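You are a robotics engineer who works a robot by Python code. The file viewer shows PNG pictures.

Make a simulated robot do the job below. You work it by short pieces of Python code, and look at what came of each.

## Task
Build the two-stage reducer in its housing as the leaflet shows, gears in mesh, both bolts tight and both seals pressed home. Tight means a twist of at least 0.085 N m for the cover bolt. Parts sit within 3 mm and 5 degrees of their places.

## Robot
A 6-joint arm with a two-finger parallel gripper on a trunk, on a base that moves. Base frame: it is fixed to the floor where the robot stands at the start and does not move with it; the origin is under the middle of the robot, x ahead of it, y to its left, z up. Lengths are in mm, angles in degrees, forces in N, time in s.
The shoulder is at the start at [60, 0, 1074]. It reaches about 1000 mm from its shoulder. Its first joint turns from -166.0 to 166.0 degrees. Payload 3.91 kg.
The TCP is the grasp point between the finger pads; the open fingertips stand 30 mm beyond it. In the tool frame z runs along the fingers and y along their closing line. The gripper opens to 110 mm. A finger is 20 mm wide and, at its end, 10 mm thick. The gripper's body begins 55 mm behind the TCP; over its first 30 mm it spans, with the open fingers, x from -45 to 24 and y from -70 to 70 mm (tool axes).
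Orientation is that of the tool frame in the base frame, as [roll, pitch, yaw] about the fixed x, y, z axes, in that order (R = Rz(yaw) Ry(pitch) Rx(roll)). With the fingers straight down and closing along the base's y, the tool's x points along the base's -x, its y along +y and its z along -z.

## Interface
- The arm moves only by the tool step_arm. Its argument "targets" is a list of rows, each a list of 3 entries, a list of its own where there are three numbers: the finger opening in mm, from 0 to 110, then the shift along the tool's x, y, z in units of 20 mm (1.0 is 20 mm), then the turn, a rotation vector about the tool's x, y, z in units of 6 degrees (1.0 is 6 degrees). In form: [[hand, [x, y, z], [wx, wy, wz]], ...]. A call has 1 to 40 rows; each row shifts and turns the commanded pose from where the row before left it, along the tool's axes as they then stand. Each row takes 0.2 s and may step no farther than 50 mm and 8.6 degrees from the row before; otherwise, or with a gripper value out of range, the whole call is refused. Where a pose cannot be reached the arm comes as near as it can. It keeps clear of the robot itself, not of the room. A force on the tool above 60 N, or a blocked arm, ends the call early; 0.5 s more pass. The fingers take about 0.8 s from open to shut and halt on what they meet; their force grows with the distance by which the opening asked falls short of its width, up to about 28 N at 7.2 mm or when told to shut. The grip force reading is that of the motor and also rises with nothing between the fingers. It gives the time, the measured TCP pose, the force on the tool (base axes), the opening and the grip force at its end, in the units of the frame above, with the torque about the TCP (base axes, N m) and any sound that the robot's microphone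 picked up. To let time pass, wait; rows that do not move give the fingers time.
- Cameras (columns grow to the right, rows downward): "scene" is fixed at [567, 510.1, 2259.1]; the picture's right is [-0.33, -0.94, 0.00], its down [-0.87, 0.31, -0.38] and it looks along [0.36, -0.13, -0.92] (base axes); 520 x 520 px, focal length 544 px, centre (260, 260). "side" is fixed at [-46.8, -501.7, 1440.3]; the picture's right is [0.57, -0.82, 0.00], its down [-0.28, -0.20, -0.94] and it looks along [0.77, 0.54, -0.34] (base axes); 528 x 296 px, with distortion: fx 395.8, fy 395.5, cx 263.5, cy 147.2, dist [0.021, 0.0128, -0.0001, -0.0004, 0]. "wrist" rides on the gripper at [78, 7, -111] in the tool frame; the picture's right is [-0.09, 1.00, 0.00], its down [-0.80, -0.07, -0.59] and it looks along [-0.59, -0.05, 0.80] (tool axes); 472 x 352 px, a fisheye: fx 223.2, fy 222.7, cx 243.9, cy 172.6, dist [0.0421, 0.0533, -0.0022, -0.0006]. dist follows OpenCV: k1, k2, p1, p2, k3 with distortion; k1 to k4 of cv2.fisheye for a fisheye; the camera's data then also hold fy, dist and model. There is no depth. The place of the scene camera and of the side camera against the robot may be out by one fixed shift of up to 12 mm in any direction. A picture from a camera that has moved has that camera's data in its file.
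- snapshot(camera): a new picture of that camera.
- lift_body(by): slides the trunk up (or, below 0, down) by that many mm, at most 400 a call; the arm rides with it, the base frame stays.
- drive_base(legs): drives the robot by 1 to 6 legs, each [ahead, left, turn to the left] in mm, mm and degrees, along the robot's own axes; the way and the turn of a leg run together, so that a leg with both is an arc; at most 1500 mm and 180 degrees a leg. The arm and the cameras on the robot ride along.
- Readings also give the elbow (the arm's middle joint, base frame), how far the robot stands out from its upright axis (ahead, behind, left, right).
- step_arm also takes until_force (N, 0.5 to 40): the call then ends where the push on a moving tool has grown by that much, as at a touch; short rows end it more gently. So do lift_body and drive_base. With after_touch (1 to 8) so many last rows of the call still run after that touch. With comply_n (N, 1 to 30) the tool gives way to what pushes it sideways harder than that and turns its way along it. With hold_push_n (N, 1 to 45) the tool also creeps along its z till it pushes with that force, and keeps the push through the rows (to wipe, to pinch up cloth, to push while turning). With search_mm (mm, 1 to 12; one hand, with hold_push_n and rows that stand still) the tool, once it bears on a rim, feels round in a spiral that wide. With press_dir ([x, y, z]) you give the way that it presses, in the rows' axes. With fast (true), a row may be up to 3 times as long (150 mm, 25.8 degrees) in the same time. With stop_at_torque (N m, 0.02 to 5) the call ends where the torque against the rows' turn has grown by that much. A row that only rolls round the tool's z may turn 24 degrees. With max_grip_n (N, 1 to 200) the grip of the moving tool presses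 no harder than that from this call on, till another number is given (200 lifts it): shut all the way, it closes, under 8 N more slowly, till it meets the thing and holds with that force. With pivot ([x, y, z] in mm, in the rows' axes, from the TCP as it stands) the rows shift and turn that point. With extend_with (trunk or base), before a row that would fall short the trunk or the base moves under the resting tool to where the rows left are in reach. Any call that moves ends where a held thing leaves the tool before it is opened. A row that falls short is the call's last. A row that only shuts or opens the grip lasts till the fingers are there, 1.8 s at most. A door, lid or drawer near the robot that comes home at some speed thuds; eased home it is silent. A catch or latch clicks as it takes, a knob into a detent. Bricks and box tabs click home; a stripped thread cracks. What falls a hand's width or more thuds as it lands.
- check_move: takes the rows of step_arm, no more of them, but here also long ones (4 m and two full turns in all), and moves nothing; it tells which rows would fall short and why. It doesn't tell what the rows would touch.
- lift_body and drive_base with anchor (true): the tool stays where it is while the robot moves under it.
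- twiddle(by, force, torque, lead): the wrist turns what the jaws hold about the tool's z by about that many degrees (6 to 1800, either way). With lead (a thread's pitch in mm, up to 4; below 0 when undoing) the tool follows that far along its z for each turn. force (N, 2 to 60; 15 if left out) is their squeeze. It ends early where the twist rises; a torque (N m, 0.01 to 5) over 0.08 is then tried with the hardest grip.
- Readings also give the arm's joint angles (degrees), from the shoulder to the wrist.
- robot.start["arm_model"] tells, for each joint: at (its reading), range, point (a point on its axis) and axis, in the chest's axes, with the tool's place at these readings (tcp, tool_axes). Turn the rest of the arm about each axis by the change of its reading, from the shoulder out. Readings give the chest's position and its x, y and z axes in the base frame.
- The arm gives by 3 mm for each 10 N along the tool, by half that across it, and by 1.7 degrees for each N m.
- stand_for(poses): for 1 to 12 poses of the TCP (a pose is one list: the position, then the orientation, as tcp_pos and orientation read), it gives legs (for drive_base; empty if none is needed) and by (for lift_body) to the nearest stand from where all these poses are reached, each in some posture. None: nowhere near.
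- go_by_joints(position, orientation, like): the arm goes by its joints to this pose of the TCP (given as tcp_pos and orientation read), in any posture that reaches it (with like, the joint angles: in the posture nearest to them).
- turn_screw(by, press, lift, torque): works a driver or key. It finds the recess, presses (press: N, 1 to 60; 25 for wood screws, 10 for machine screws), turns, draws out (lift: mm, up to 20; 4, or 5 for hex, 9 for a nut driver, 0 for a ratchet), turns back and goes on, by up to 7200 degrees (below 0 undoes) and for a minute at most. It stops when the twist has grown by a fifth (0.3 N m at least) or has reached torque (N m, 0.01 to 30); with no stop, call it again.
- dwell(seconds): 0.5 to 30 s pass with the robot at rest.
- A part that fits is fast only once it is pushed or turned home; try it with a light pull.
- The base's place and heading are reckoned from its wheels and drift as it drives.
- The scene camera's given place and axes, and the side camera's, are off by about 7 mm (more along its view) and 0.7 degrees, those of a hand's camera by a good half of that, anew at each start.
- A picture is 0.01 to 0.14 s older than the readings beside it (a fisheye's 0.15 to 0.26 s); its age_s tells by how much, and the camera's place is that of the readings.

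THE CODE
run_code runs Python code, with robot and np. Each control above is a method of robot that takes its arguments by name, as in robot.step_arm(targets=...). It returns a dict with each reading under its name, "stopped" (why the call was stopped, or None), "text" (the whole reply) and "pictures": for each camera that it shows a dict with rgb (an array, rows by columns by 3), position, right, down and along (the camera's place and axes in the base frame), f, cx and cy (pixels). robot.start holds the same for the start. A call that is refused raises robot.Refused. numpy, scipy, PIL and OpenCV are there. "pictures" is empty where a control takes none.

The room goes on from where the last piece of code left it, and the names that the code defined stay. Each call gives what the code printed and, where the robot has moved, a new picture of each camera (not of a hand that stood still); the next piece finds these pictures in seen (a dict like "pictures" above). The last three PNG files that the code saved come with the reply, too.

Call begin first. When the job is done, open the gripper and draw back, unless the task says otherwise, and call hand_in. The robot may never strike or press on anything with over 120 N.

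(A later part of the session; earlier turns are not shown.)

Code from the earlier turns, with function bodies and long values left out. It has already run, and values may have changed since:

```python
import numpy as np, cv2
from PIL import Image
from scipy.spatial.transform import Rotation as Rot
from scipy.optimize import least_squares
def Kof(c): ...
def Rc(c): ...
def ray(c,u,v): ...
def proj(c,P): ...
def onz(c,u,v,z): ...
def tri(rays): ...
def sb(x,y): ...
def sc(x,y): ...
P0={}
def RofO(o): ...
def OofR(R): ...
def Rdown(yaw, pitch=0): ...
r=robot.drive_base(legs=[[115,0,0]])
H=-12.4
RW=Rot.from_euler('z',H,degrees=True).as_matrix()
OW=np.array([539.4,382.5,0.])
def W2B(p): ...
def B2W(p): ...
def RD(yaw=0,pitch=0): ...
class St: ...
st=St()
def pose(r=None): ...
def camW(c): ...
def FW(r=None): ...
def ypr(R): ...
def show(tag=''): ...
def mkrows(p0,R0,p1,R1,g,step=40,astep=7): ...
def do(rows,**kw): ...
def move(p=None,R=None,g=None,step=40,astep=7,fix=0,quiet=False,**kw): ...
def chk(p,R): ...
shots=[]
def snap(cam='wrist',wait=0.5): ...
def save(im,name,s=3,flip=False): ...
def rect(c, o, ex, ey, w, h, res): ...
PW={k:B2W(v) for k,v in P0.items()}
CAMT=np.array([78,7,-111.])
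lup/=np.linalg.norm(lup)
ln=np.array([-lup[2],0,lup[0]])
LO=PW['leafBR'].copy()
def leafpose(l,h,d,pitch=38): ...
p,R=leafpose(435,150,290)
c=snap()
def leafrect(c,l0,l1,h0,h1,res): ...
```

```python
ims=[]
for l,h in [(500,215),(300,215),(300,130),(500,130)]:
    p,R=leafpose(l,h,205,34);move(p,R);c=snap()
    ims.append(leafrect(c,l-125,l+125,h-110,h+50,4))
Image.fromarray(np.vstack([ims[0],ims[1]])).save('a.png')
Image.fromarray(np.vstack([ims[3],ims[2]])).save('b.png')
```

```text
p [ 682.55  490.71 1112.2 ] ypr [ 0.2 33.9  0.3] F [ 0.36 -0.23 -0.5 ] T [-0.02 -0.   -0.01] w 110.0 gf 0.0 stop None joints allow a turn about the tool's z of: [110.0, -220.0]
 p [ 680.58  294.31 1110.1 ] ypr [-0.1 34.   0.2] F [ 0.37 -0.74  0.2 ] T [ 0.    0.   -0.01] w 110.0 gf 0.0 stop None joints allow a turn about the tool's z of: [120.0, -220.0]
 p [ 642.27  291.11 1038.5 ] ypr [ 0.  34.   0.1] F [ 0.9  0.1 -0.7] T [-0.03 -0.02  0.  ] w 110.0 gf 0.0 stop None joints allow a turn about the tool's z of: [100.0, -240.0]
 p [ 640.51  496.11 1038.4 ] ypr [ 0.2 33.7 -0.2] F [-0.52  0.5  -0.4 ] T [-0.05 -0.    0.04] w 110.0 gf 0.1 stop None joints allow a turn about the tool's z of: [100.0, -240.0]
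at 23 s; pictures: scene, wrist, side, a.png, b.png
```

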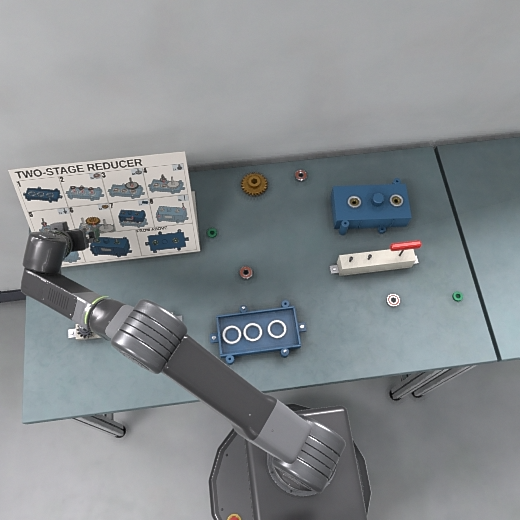

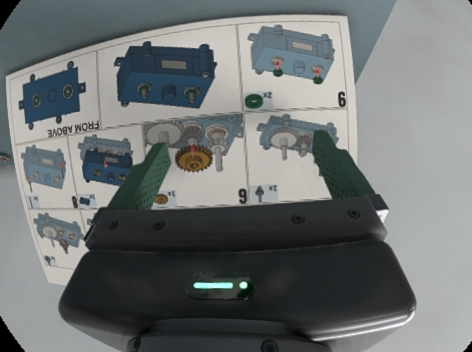

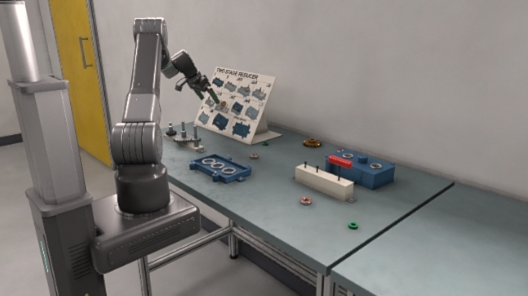

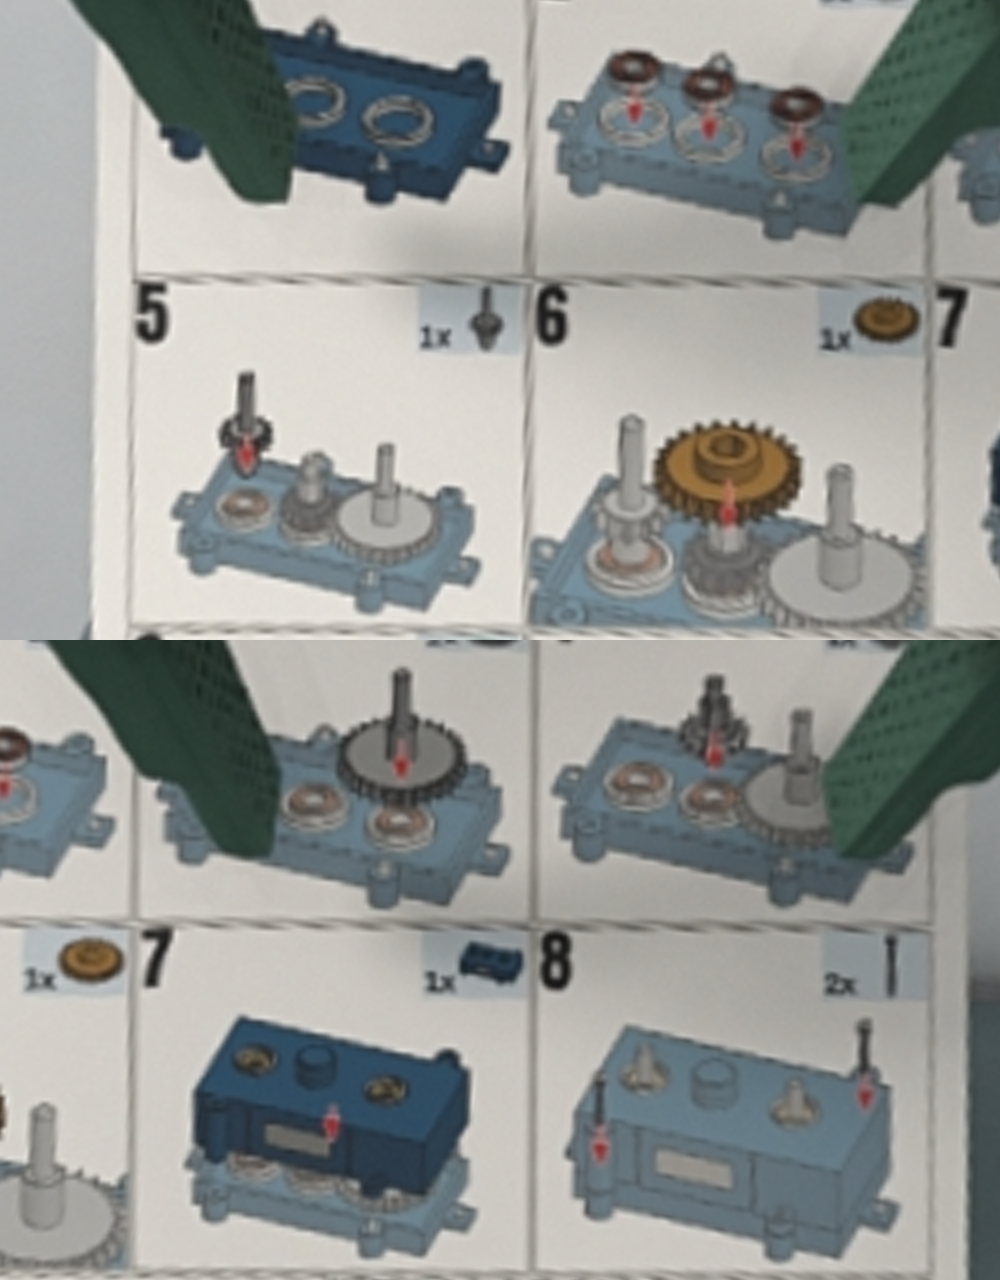

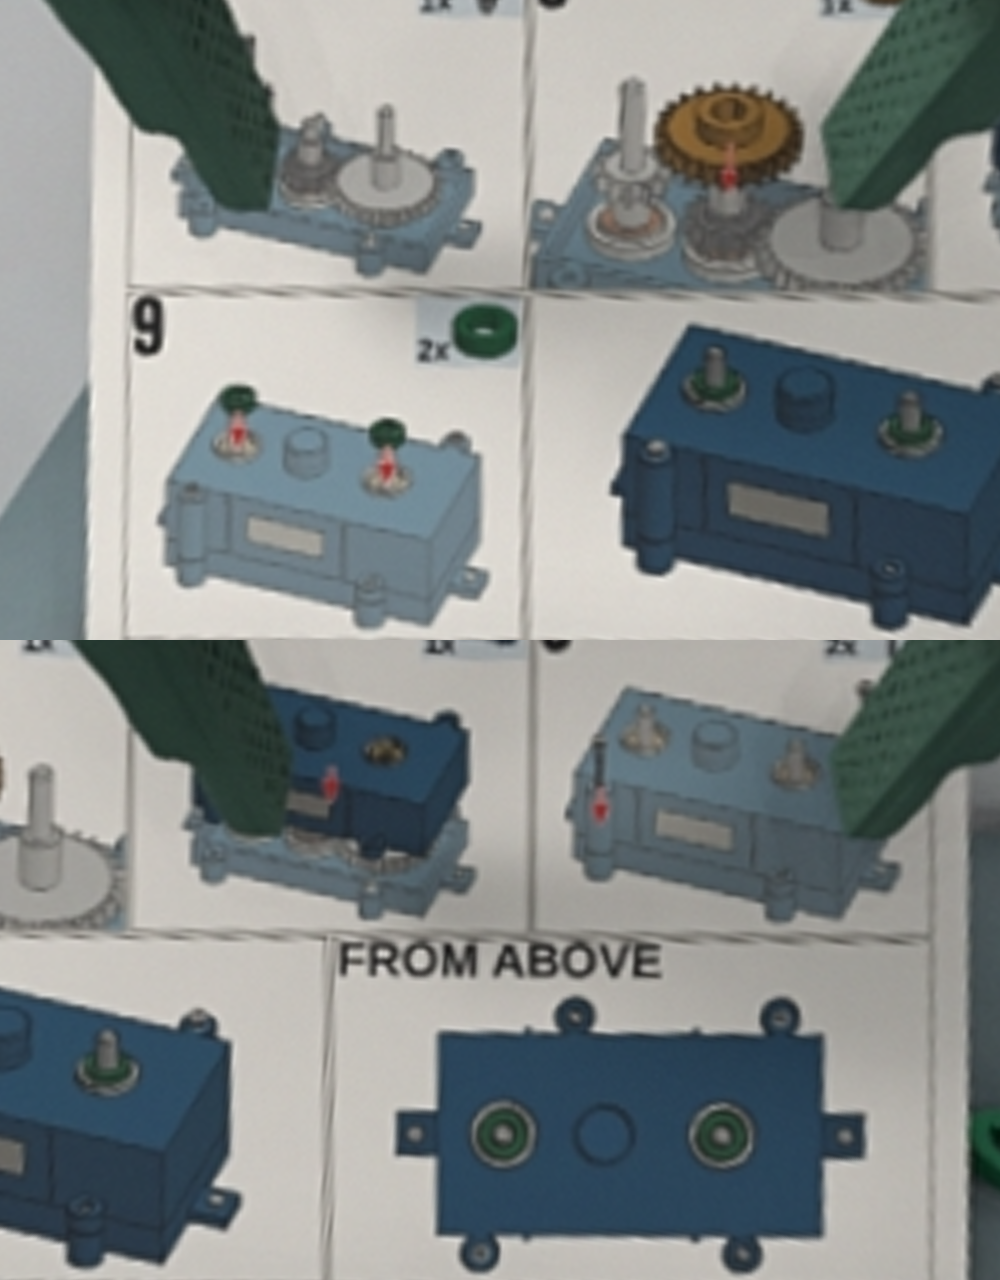

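```python
move([560,480,1100],RD(0,20))
move([400,70,1020],RD(0,0))
st.cp,st.cR=pose()
def cmove(p=None,R=None,g=None,step=40,astep=7,quiet=False,**kw):
    # move relative to tracked commanded pose
    p=st.cp.copy() if p is None else np.array(p,float);R=st.cR if R is None else R
    if g is not None: st.grip=g
    rows=mkrows(st.cp,st.cR,p,R,st.grip,step,astep)
    while rows:
        do(rows[:40],**kw);rows=rows[40:]
        if st.r['stopped']: break
    if st.r['stopped']: st.cp,st.cR=pose()
    else: st.cp,st.cR=p,R
    if not quiet or st.r['stopped']: show()
    return st.r
hs=[]
for p,yaw,pit in [([400,70,1020],0,0),([400,70,960],0,0),([430,70,960],0,0),([400,120,960],0,0),([400,20,960],0,0),([400,70,960],0,0)]:
    cmove(p,RD(yaw,pit),quiet=True);a=pose()[0];c=snap();hs.append(c);print(p,a-p,c['tcp'][0]-p,ypr(c['tcp'][1]),c['tcp'][1].T@(c['position']-c['tcp'][0]),st.r['joint angles'])
save(hs[-1]['rgb'],'a.png',3,True)
```

```text
p [ 559.14  478.74 1098.8 ] ypr [ 0.1 20.1 -0.3] F [-0.73  0.05 -0.2 ] T [-0.01  0.01  0.03] w 110.0 gf 0.1 stop None joints allow a turn about the tool's z of: [110.0, -230.0]
 p [ 401.86   70.85 1020.1 ] ypr [-0.   0.1  0.3] F [ 0.03  0.31 -0.1 ] T [ 0.01  0.   -0.03] w 110.0 gf 0.1 stop None joints allow a turn about the tool's z of: [150.0, -190.0]
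[400, 70, 1020] [-0.8   0.36 -0.9 ] [-0.58  0.31 -0.9 ] [-0.1  0.1 -0.3] [  77.18    6.53 -112.17] [-23.5, 19.5, 0.0, 110.7, -0.4, 49.8, 23.1]
[400, 70, 960] [0.2  0.48 0.2 ] [0.1  0.46 0.6 ] [-0.1  0.1 -0.3] [  78.57    5.41 -111.77] [-23.4, 27.5, 0.0, 114.0, -0.4, 38.5, 23.1]
[430, 70, 960] [-0.09 -0.97  0.6 ] [-0.01 -0.44  1.  ] [-0.1  0.1 -0.3] [  78.01    5.64 -110.27] [-21.6, 30.1, 0.0, 109.2, -0.4, 40.7, 21.2]
[400, 120, 960] [0.87 1.93 1.1 ] [0.89 1.83 1.2 ] [-0.1  0.1 -0.3] [  78.34    5.77 -110.87] [-30.8, 28.8, 0.0, 111.7, -0.4, 39.6, 30.5]
[400, 20, 960] [-1.13  2.99 -0.8 ] [-1.34  3.45 -0.9 ] [ 0.1  0.1 -0.3] [  78.25    4.31 -112.86] [-15.7, 26.9, 0.0, 115.3, -0.4, 37.8, 15.3]
[400, 70, 960] [-1.29  0.26  0.2 ] [-1.29  0.26  0.3 ] [ 0.   0.1 -0.3] [  78.45    7.83 -111.58] [-23.6, 27.4, 0.0, 114.1, -0.4, 38.4, 23.2]
at 35 s; pictures: scene, wrist, side, a.png
```

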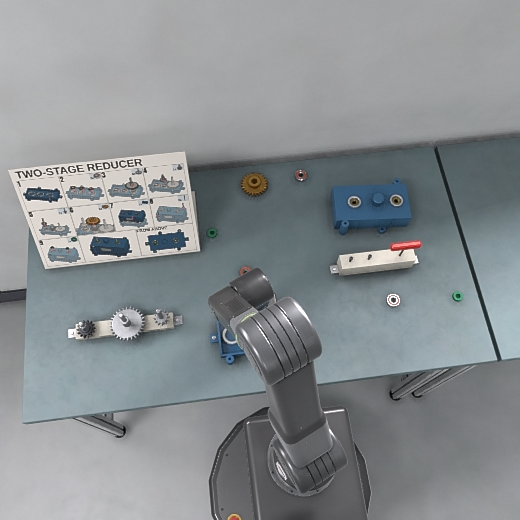

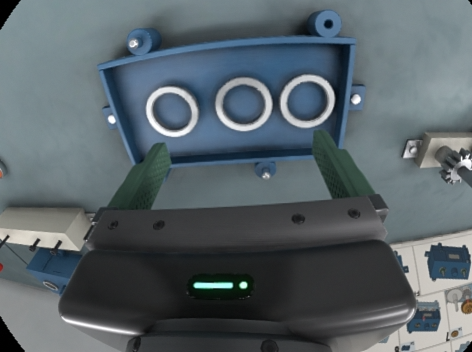

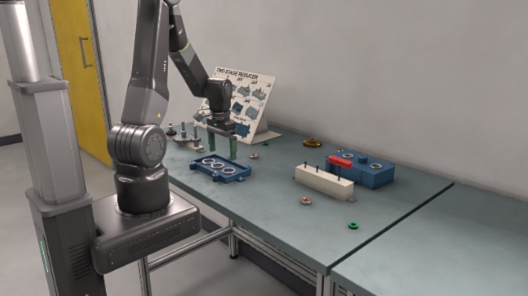

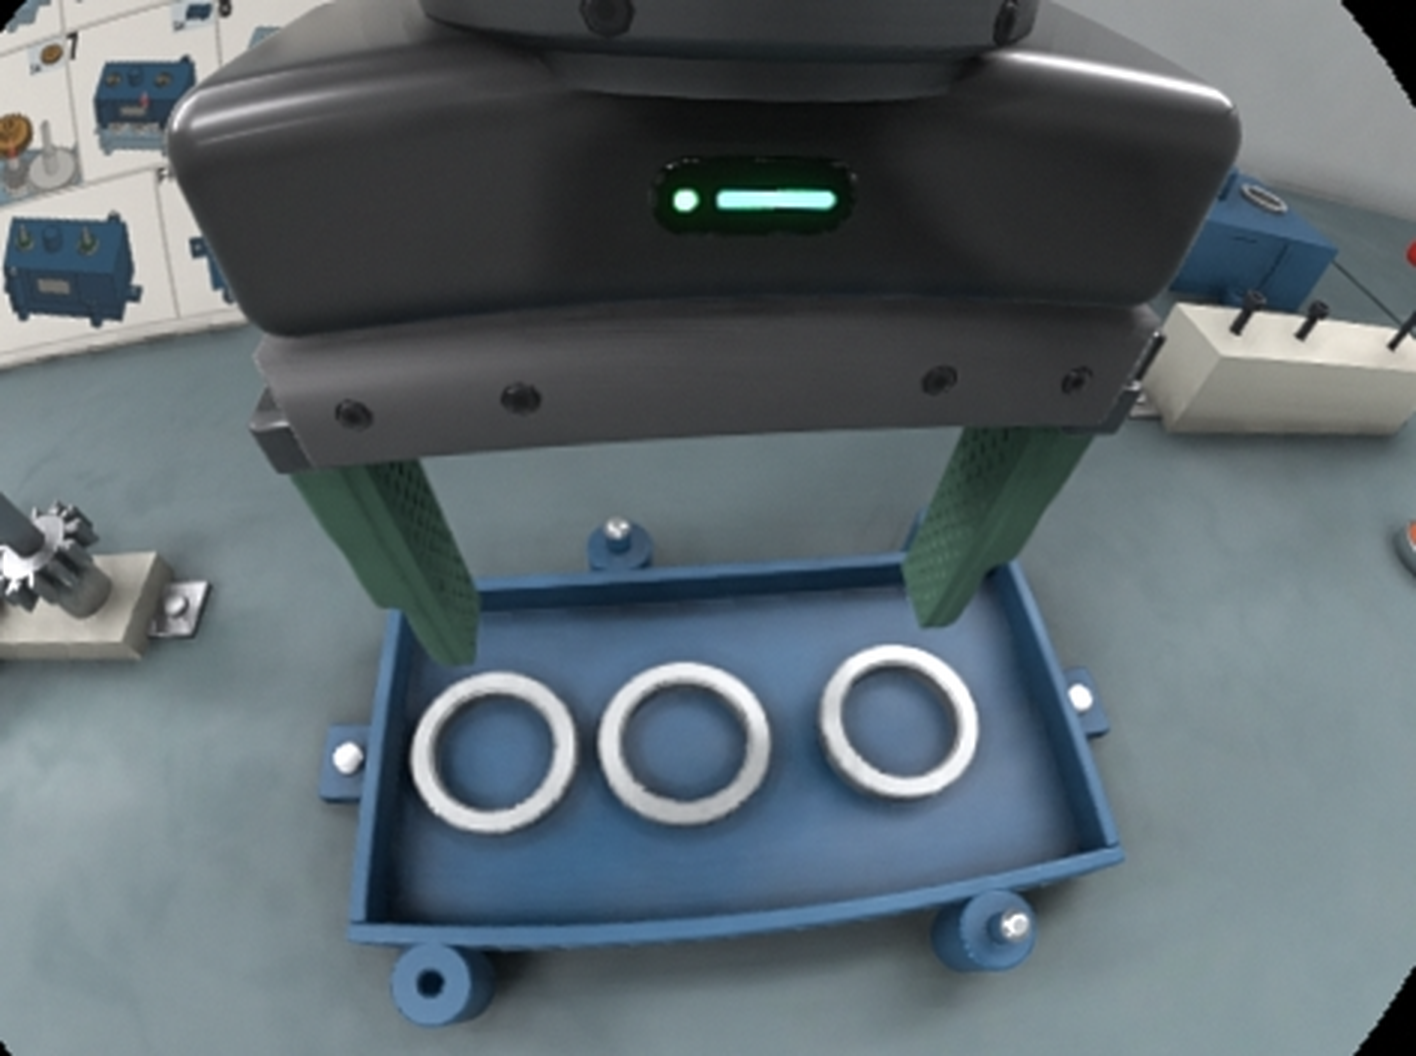

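```python
_snap=snap
def snap(cam='wrist',wait=0.5):
    c=_snap(cam,wait);c['cmd']=(st.cp.copy(),st.cR.copy());c['j']=list(st.r['joint angles']);return c
for c,p in zip(hs,[[400,70,1020],[400,70,960],[430,70,960],[400,120,960],[400,20,960],[400,70,960]]): c['cmd']=(np.array(p,float),RD(0,0))
HC=np.array([372,65,885.])
def Rz(a): return Rot.from_euler('z',a,degrees=True).as_matrix()
def Rx(a): return Rot.from_euler('x',a,degrees=True).as_matrix()
def Ry(a): return Rot.from_euler('y',a,degrees=True).as_matrix()
for yaw,pit,rol,dz,fw in [(30,0,0,70,30),(60,0,0,80,40),(90,0,0,80,50),(135,0,0,90,40),(-30,0,0,70,30),(-60,0,0,80,40),(-90,0,0,80,50),(-135,0,0,90,40),(-179,0,0,75,25),(0,15,0,90,10),(0,-15,0,90,60),(0,0,15,90,30),(0,0,-15,90,30),(0,0,0,55,20)]:
    R=Rx(rol)@RD(yaw,pit);p=HC+[0,0,dz]+Rz(yaw)@[fw,0,0]
    if abs(yaw-ypr(st.cR)[0])>100:
        cmove([400,70,990],RD((yaw+ypr(st.cR)[0])/2),quiet=True)
    cmove(p,R,quiet=True);c=snap();hs.append(c)
    print(yaw,pit,rol,c['tcp'][0]-p,np.degrees(Rot.from_matrix(c['tcp'][1]@R.T).as_rotvec()),st.r['joint angles'])
Image.fromarray(np.vstack([np.hstack([c['rgb'][:220] for c in hs[i:i+4]]) for i in range(0,20,4)])).save('a.png')
```

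```text
30 0 0 [-0.63  1.12  0.3 ] [-0.41  0.11 -0.2 ] [-25.3, 28.3, 0.0, 114.3, -0.5, 37.7, -4.8]
60 0 0 [-0.59  1.06 -0.8 ] [-0.22  0.01  0.  ] [-28.6, 26.9, 0.0, 113.8, -0.2, 39.4, -31.9]
90 0 0 [-0.53  1.38 -1.2 ] [-0.2  0.  -0.1] [-32.5, 25.7, 0.0, 116.1, -0.1, 38.2, -57.9]
135 0 0 [-0.72  1.27  0.8 ] [-0.28 -0.14 -0.4 ] [-32.0, 20.8, 0.0, 120.9, -0.3, 38.4, -103.1]
-30 0 0 [-1.66 -0.54  0.5 ] [-0.16  0.32 -0.2 ] [-20.3, 27.7, 0.0, 115.0, 0.0, 37.6, 49.9]
-60 0 0 [-2.97  0.6   0.4 ] [-0.1   0.17  0.1 ] [-17.5, 25.5, 0.0, 116.0, -0.1, 38.6, 76.8]
-90 0 0 [-1.7   0.07  0.1 ] [0.2 0.2 0. ] [-15.6, 23.5, 0.0, 119.3, 0.2, 37.4, 104.8]
-135 0 0 [-2.03  0.93 -0.7 ] [-0.    0.28 -0.  ] [-21.5, 19.7, 0.0, 122.8, 0.1, 37.7, 155.8]
-179 0 0 [ -3.43 -17.8    9.5 ] [ 0.34  0.3  28.3 ] [-22.9, 20.8, 0.0, 122.6, 0.6, 36.9, 172.4]
0 15 0 [-8.8  -2.09  9.5 ] [ 0.5   0.02 28.43] [-22.6, 17.6, 0.0, 124.1, 5.1, 23.5, -10.8]
0 -15 0 [-13.7   22.36   9.4 ] [ 0.23  0.27 28.32] [-25.1, 32.0, 0.0, 101.2, -0.8, 61.9, -3.3]
0 0 15 [-11.81   7.68   9.5 ] [-0.02  0.1  28.4 ] [-14.9, 25.7, 0.0, 108.2, 18.8, 51.4, -26.6]
0 0 -15 [-11.17   9.46   9.8 ] [ 0.24  0.27 28.3 ] [-32.5, 24.0, 0.0, 119.7, -23.3, 39.8, 22.0]
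0 0 0 [-8.2   4.64  8.8 ] [ 0.27  0.17 28.3 ] [-24.1, 27.9, 0.0, 116.9, 0.3, 35.3, -5.1]
at 72 s; pictures: scene, wrist, side, a.png
```

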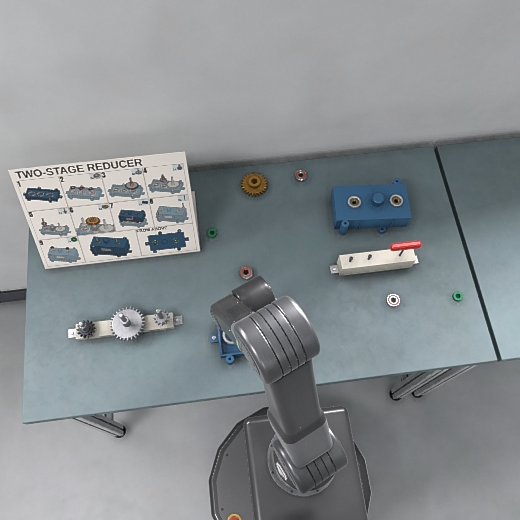

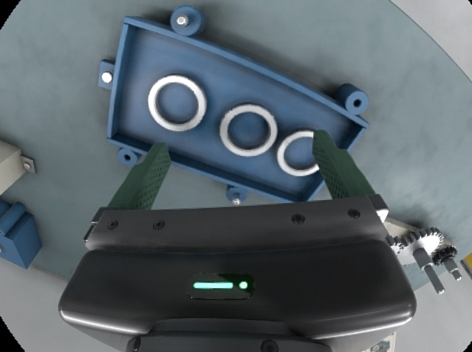

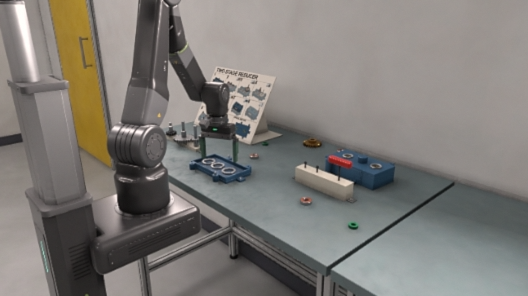

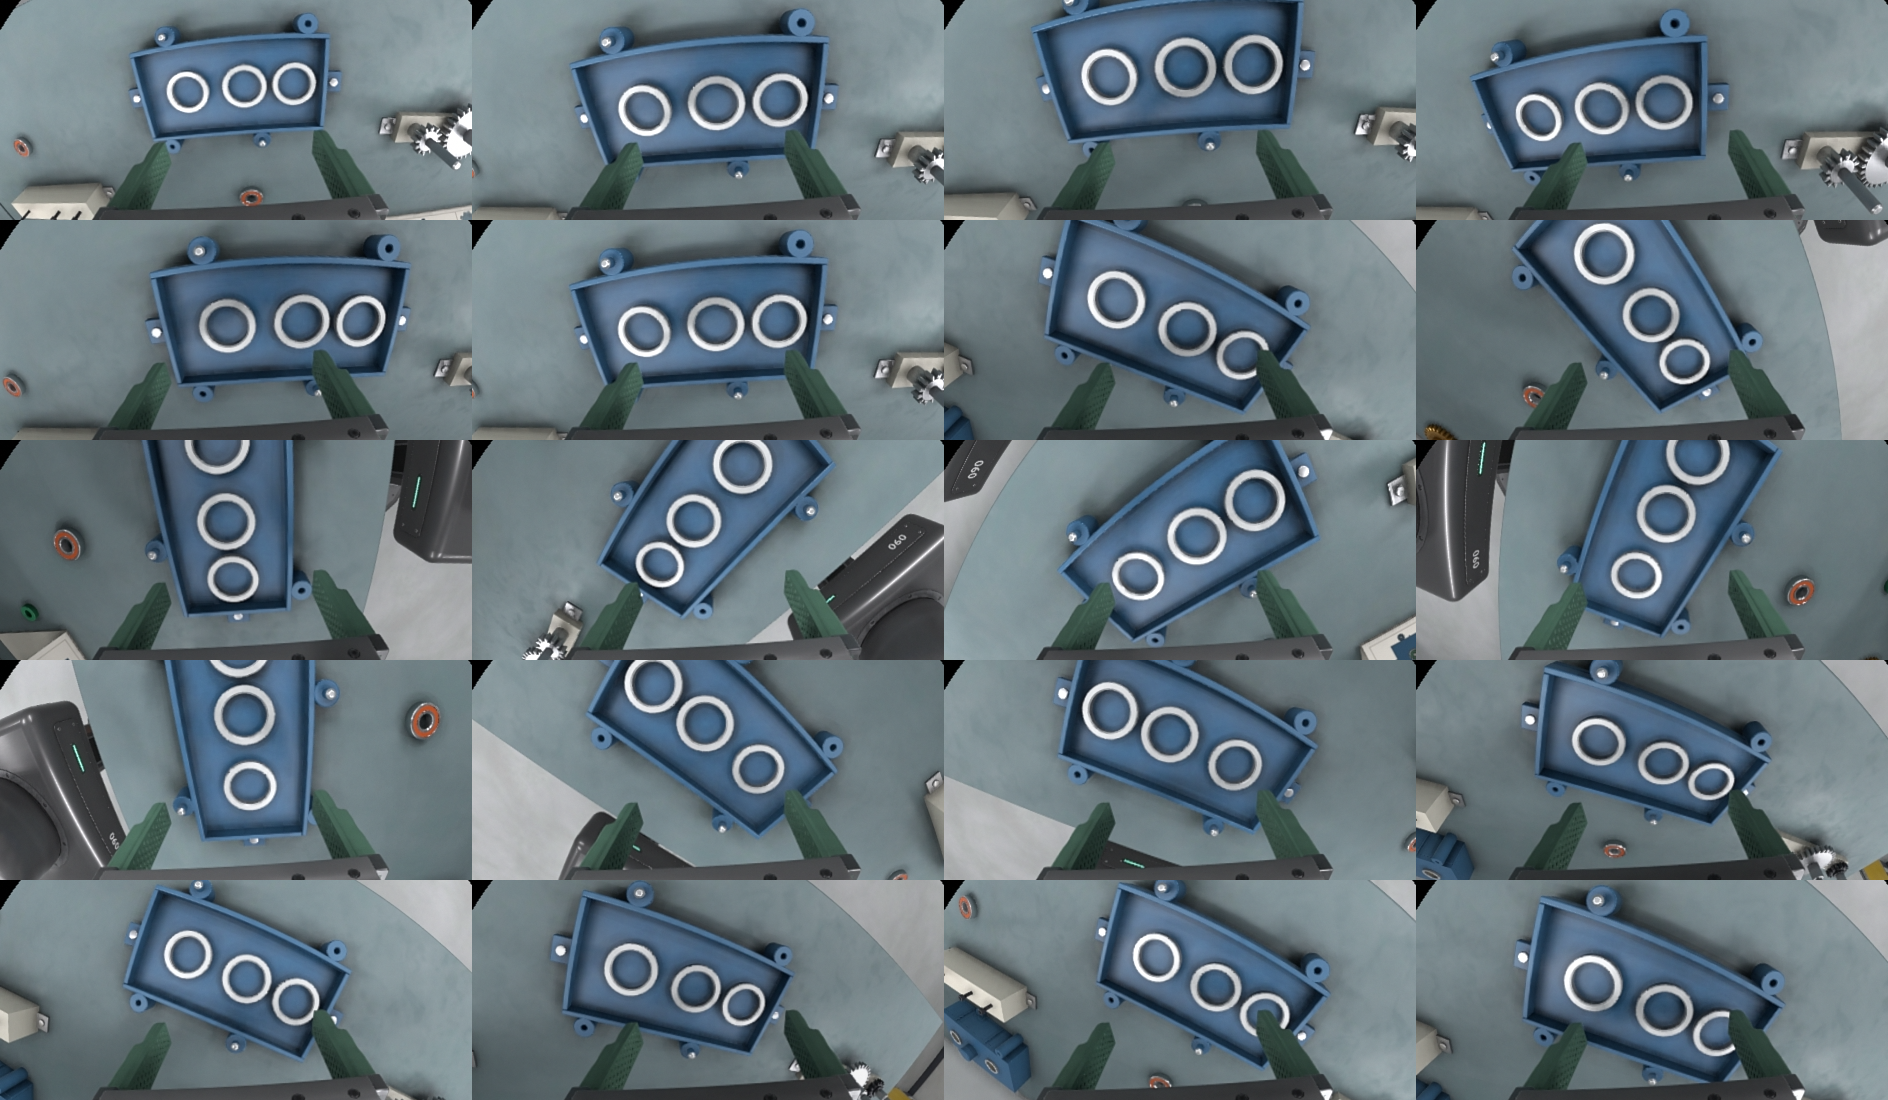

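```python
class Off(Exception): pass
def resync(): st.cp,st.cR=pose()
def cmove(p=None,R=None,g=None,step=40,astep=7,quiet=False,tol=5,**kw):
    p=st.cp.copy() if p is None else np.array(p,float);R=st.cR if R is None else R
    if g is not None: st.grip=g
    rows=mkrows(st.cp,st.cR,p,R,st.grip,step,astep)
    while rows:
        do(rows[:40],**kw);rows=rows[40:]
        if st.r['stopped']: break
    if st.r['stopped']:
        resync();show('STOP')
        if not ('until_force' in kw or 'stop_at_torque' in kw): raise Off('stopped')
        return st.r
    st.cp,st.cR=p,R
    pm,Rm=pose()
    if np.linalg.norm(pm-p)>tol+0.3*np.linalg.norm(FW()[0]) or np.degrees(Rot.from_matrix(Rm.T@R).magnitude())>2.5:
        show('OFF');print('wanted',p,ypr(R));resync();raise Off('off')
    if not quiet: show()
    return st.r
resync()
# nominal hand-eye from the readings
Rs=[c['tcp'][1].T@Rc(c) for c in hs];HE_R=Rot.from_matrix(np.array(Rs)).mean().as_matrix();HE_t=np.mean([c['tcp'][1].T@(c['position']-c['tcp'][0]) for c in hs],0)
print(HE_t,HE_R.T, np.std([c['tcp'][1].T@(c['position']-c['tcp'][0]) for c in hs],0))
def withpose(c,p,R,cam=False):
    c=dict(c)
    if not cam: p=p+R@HE_t;R=R@HE_R
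    c['position']=p;c['right'],c['down'],c['along']=R.T;return c
def top(c,a,l,z,ha,hl,res,grid=0):
    # view from above: up = ahead, left = left
    im=rect(c,[a+ha,l+hl,z],[0,-1,0],[-1,0,0],2*hl,2*ha,res)
    if grid:
        im=np.ascontiguousarray(im)
        for x in np.arange(np.ceil((l-hl)/grid)*grid,l+hl,grid):
            u=int(round((l+hl-x)*res-.5));cv2.line(im,(u,0),(u,10),(255,255,0),1);cv2.putText(im,'%d'%x,(u-12,22),0,.4,(255,255,0),1)
            for y in np.arange(np.ceil((a-ha)/grid)*grid,a+ha,grid):
                v=int(round((a+ha-y)*res-.5));cv2.circle(im,(u,v),1,(255,255,0),-1)
        for y in np.arange(np.ceil((a-ha)/grid)*grid,a+ha,grid):
            v=int(round((a+ha-y)*res-.5));cv2.line(im,(0,v),(10,v),(255,255,0),1);cv2.putText(im,'%d'%y,(12,v+4),0,.4,(255,255,0),1)
    return im
ims=[top(withpose(hs[i],*hs[i]['tcp']),372,65,885,90,135,3,20) for i in (0,1,8,9,12,14)]
Image.fromarray(np.vstack([np.hstack(ims[i:i+2]) for i in (0,2,4)])).save('a.png')
```

```text
[  78.13    6.36 -111.14] [[-0.09  1.    0.  ]
 [-0.8  -0.07 -0.59]
 [-0.59 -0.05  0.8 ]] [0.95 1.09 0.86]
at 72 s; pictures: a.png
```

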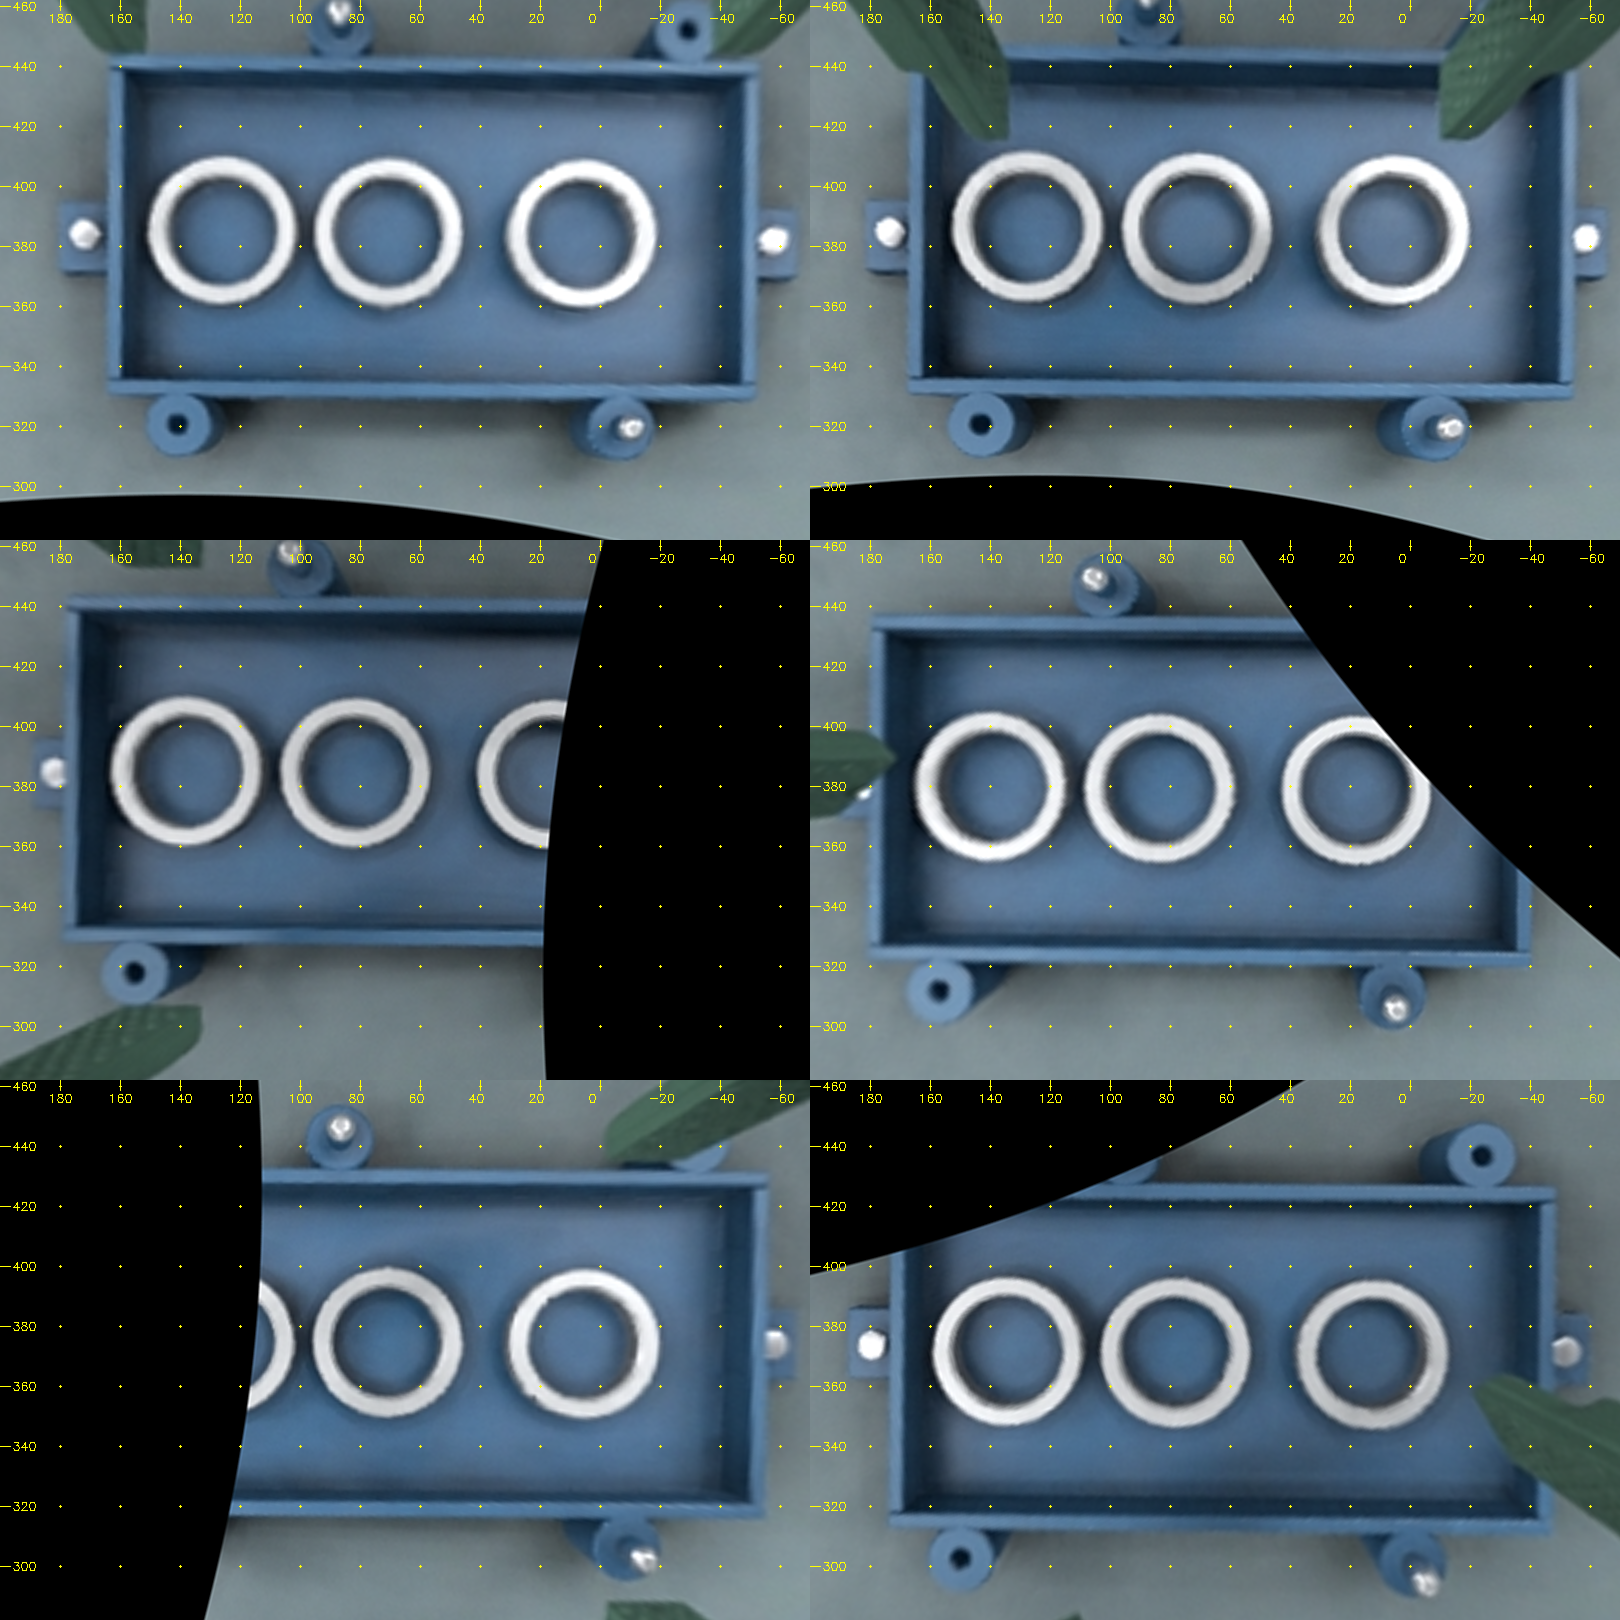

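```python
from scipy import ndimage as ndi
def gmask(c):
    im=c['rgb'].astype(float);g=cv2.GaussianBlur(im,(0,0),1)
    m=(g[...,1]>g[...,0]*1.22)&(g[...,1]>g[...,2]*1.08)
    m=ndi.binary_opening(m,iterations=1);m=ndi.binary_dilation(m,iterations=3)
    yy,xx=np.mgrid[:352,:472]
    m|=(yy>207-(xx-100)*14/280)&(xx>55)&(xx<420)
    m|=(yy<2)|(xx<2)|(xx>469)|(np.hypot(xx-243.9,yy-172.6)>262)
    return m
def chan(c,ch):
    im=c['rgb'].astype(np.float32)
    if ch=='gray': return im.mean(2)
    if ch=='r': return im[...,0]
    if ch=='b': return im[...,2]
    return ch(im).astype(np.float32)
def samp(img,uv): return ndi.map_coordinates(img,[uv[...,1],uv[...,0]],order=3,mode='nearest')
def fitcirc(P,r=None,sc=0.25):
    c0=P.mean(0)
    if r is None:
        A=np.c_[2*(P-c0),np.ones(len(P))];s=np.linalg.lstsq(A,((P-c0)**2).sum(1),rcond=None)[0];x0=[*(c0+s[:2]),np.sqrt(s[2]+s[:2]@s[:2])]
        s=least_squares(lambda x:np.linalg.norm(P-x[:2],axis=1)-x[2],x0,loss='cauchy',f_scale=sc);return s.x[:2],s.x[2],np.median(abs(s.fun))
    x0=fitcirc(P)[0]
    s=least_squares(lambda x:np.linalg.norm(P-x[:2],axis=1)-r,x0,loss='cauchy',f_scale=sc);return s.x[:2],r,np.median(abs(s.fun))
def edges(c,C,r,dr,pol,ch='gray',angs=None,mask=None,thr=4,ex=(1,0,0),ey=(0,1,0)):
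    angs=np.arange(0,360,5) if angs is None else np.array(angs);a=np.radians(angs)
    rs=np.arange(max(r-dr,0),r+dr+1e-6,0.1);d=np.outer(np.cos(a),ex)+np.outer(np.sin(a),ey)
    P=np.array(C,float)+d[:,None,:]*rs[None,:,None];uv=proj(c,P.reshape(-1,3)).reshape(len(a),len(rs),2)
    v=samp(chan(c,ch),uv);g=pol*ndi.gaussian_filter1d(v,2,axis=1,order=1)/0.1
    m=gmask(c) if mask is None else mask
    bad=ndi.map_coordinates(m.astype(float),[uv[...,1],uv[...,0]],order=0,cval=1).max(1)>0
    k=g.argmax(1);ok=~bad&(k>0)&(k<len(rs)-1)&(g.max(1)>thr)
    return (np.array(C,float)+d*rs[k][:,None])[ok],angs[ok]
def findcirc(c,C,r,dr,pol,ch='gray',it=3,fixr=False,minn=20,**kw):
    C=np.array(C,float);r0=r
    for i in range(it):
        P,_=edges(c,C,r,dr,pol,ch,**kw)
        if len(P)<minn: return None
        cc,r,e=fitcirc(P[:,:2],r0 if fixr else None);C[:2]=cc
        if abs(r-r0)>2*dr: return None
    return C,r,e,len(P)
def findring(c,C,ri=18,ro=24):
    C=np.array(C,float)
    for dr in (4,2.5,2):
        Pi,ai=edges(c,C,ri,dr,1,'r',thr=15);Po,ao=edges(c,C,ro,dr,-1,'r',thr=15)
        com=np.intersect1d(ai,ao)
        if len(com)<36: return None
        Pi=Pi[np.isin(ai,com)];Po=Po[np.isin(ao,com)]
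        cc,r,e=fitcirc((Pi+Po)[:,:2]/2);C[:2]=cc;ri=np.median(np.linalg.norm(Pi-C,axis=1));ro=np.median(np.linalg.norm(Po-C,axis=1))
    return C,ri,ro,e,len(com)
obs=[]
for i,c0 in enumerate(hs):
    c=withpose(c0,*c0['tcp']);res=2
    im=top(c,378,72,886,60,120,res)[...,0].astype(np.float32)
    yy,xx=np.mgrid[-60:61,-180:181]/res;T=np.zeros(xx.shape,np.float32)
    for dl in (56,0,-65): rr=np.hypot(xx+dl,yy);T+=((rr>18)&(rr<24))
    sc_=cv2.matchTemplate(im,T,cv2.TM_CCORR);v,u=np.unravel_index(sc_.argmax(),sc_.shape)
    a=378+60-(v+60.5)/res;l=72+120-(u+180.5)/res;out=[]
    for k,dl in enumerate((56,0,-65)):
        f=findring(c,[a,l+dl,886])
        if f: obs.append((i,k,proj(c,f[0])[0],f[4]/72));out.append('%d:%.1f %.1f r %.1f %.1f e%.2f n%d'%(k,*f[0][:2],*f[1:]))
    print(i,' | '.join(out))
def bundle(obs,X0,useCmd=False):
    nk=len(X0)
    def f(x):
        t=HE_t+x[:3];Rh=HE_R@Rot.from_rotvec(x[3:6]).as_matrix();X=x[6:].reshape(-1,3);out=[]
        for i,k,uv,w in obs:
            p,R=hs[i]['tcp'];c=withpose(hs[i],p+R@t,R@Rh,True);out+=list(proj(c,X[k])[0]-uv)
        return np.array(out)
    s=least_squares(f,np.r_[np.zeros(6),np.ravel(X0)],x_scale=np.r_[1,1,1,.005,.005,.005,np.ones(3*nk)]);return s
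s=bundle(obs,[[378,132,886],[378,76,886],[378,11,886]]);print(s.x[:3],np.degrees(s.x[3:6]),s.x[6:].reshape(-1,3),s.fun.std())
```

```text
0 0:384.8 125.7 r 18.3 24.2 e0.10 n72 | 1:384.3 70.7 r 18.4 24.2 e0.10 n72 | 2:383.8 6.3 r 18.4 24.2 e0.12 n72
1 0:385.8 127.2 r 18.5 24.7 e0.12 n72 | 1:385.4 71.3 r 18.5 24.8 e0.17 n72 | 2:384.7 5.7 r 18.6 24.5 e0.13 n72
2 0:384.5 126.7 r 18.5 24.7 e0.13 n72 | 1:384.1 70.5 r 18.3 24.7 e0.08 n72 | 2:383.5 5.1 r 18.7 24.5 e0.12 n72
3 0:386.1 125.7 r 18.4 24.8 e0.12 n72 | 1:385.6 69.6 r 18.9 24.7 e0.16 n72 | 2:385.1 4.1 r 18.8 24.6 e0.12 n72
4 0:385.3 130.1 r 18.7 24.5 e0.10 n72 | 1:384.8 74.2 r 18.4 24.6 e0.11 n72 | 2:384.5 9.2 r 18.5 24.5 e0.13 n72
5 0:385.1 126.1 r 18.5 24.7 e0.11 n72 | 1:384.7 70.2 r 18.5 24.7 e0.16 n72 | 2:384.3 4.9 r 18.7 24.5 e0.08 n72
6 0:388.1 131.1 r 18.9 24.7 e0.15 n55 | 1:387.6 75.0 r 18.5 24.7 e0.13 n72 | 2:387.2 9.8 r 18.6 24.5 e0.09 n72
7 0:386.7 134.1 r 18.7 24.6 e0.12 n72 | 1:386.3 78.1 r 18.2 24.5 e0.14 n72 | 2:385.6 13.4 r 18.6 24.4 e0.15 n65
8 0:384.8 137.1 r 18.7 24.5 e0.12 n72 | 1:384.3 81.3 r 18.3 24.5 e0.15 n72 | 2:384.0 15.9 r 19.2 24.7 e0.21 n36
9 0:379.9 139.0 r 18.6 24.6 e0.13 n72 | 1:379.3 83.2 r 18.3 24.5 e0.12 n72 | 2:378.9 18.0 r 18.5 24.6 e0.09 n54
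10 0:381.6 123.7 r 18.3 24.6 e0.11 n72 | 1:381.3 68.0 r 18.4 24.6 e0.13 n72 | 2:380.9 2.5 r 18.9 24.5 e0.15 n72
11 0:376.4 124.5 r 18.2 24.6 e0.05 n44 | 1:376.1 68.8 r 18.3 24.7 e0.08 n72 | 2:375.6 3.6 r 18.5 24.6 e0.11 n72
12 1:374.5 71.0 r 18.1 24.6 e0.10 n72 | 2:374.1 5.9 r 18.4 24.6 e0.11 n72
13 0:371.4 131.7 r 18.2 24.5 e0.11 n53 | 1:371.1 76.1 r 18.3 24.6 e0.12 n72 | 2:370.6 10.8 r 18.5 24.8 e0.09 n72
14 0:371.9 133.8 r 18.4 24.4 e0.13 n72 | 1:371.4 78.2 r 18.2 24.6 e0.11 n72 | 2:370.9 12.9 r 18.5 24.8 e0.08 n72
15 0:390.3 133.2 r 18.7 25.2 e0.11 n72 | 1:389.6 76.4 r 18.6 25.0 e0.08 n72 | 2:389.1 10.5 r 18.7 24.8 e0.10 n72
16 0:384.5 128.2 r 18.3 24.3 e0.16 n64 | 1:384.2 72.9 r 18.3 24.3 e0.15 n72 | 2:383.9 8.4 r 18.5 24.3 e0.13 n72
17 0:384.3 132.0 r 18.7 24.5 e0.14 n72 | 1:383.9 76.4 r 18.7 24.5 e0.12 n72 | 2:383.4 11.4 r 18.3 24.3 e0.18 n72
18 0:389.1 130.9 r 18.8 24.8 e0.09 n51 | 1:388.6 74.5 r 18.7 24.9 e0.11 n72 | 2:388.3 8.6 r 19.0 24.6 e0.17 n72
19 0:388.5 131.4 r 18.6 24.8 e0.14 n49 | 1:387.9 75.3 r 18.5 24.8 e0.14 n72 | 2:387.1 9.8 r 18.5 24.6 e0.11 n72
[ 4.07  6.64 -1.87] [-0.16 -0.56 -0.05] [[379.21 129.36 896.03]
 [378.72  75.88 895.86]
 [378.01  13.28 896.04]] 0.6378234346486744
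at 72 s; pictures: none, as the robot has not moved
```

```python
HE_t0,HE_R0=HE_t.copy(),HE_R.copy()
HE_t=HE_t+s.x[:3];HE_R=HE_R@Rot.from_rotvec(s.x[3:6]).as_matrix()
ims=[top(withpose(hs[i],*hs[i]['tcp']),378,72,903,85,130,3,20) for i in (0,4,8,9,12,14)]
Image.fromarray(np.vstack([np.hstack(ims[i:i+2]) for i in (0,2,4)])).save('a.png')
# fingers in the image
c=withpose(hs[5],np.zeros(3),np.eye(3))
im=cv2.resize(hs[5]['rgb'][110:220,100:390],None,fx=5,fy=5,interpolation=cv2.INTER_CUBIC)
for sy in(-1,1):
    for x in(-10,10):
        for y in(55,65):
            for z in (30,0):
                u,v=proj(c,[x,sy*y,z])[0];cv2.circle(im,(int((u-100+.5)*5),int((v-110+.5)*5)),2,(255,0,0) if z else (255,255,0),-1)
Image.fromarray(im).save('b.png')
```

```text
at 72 s; pictures: a.png, b.png
```

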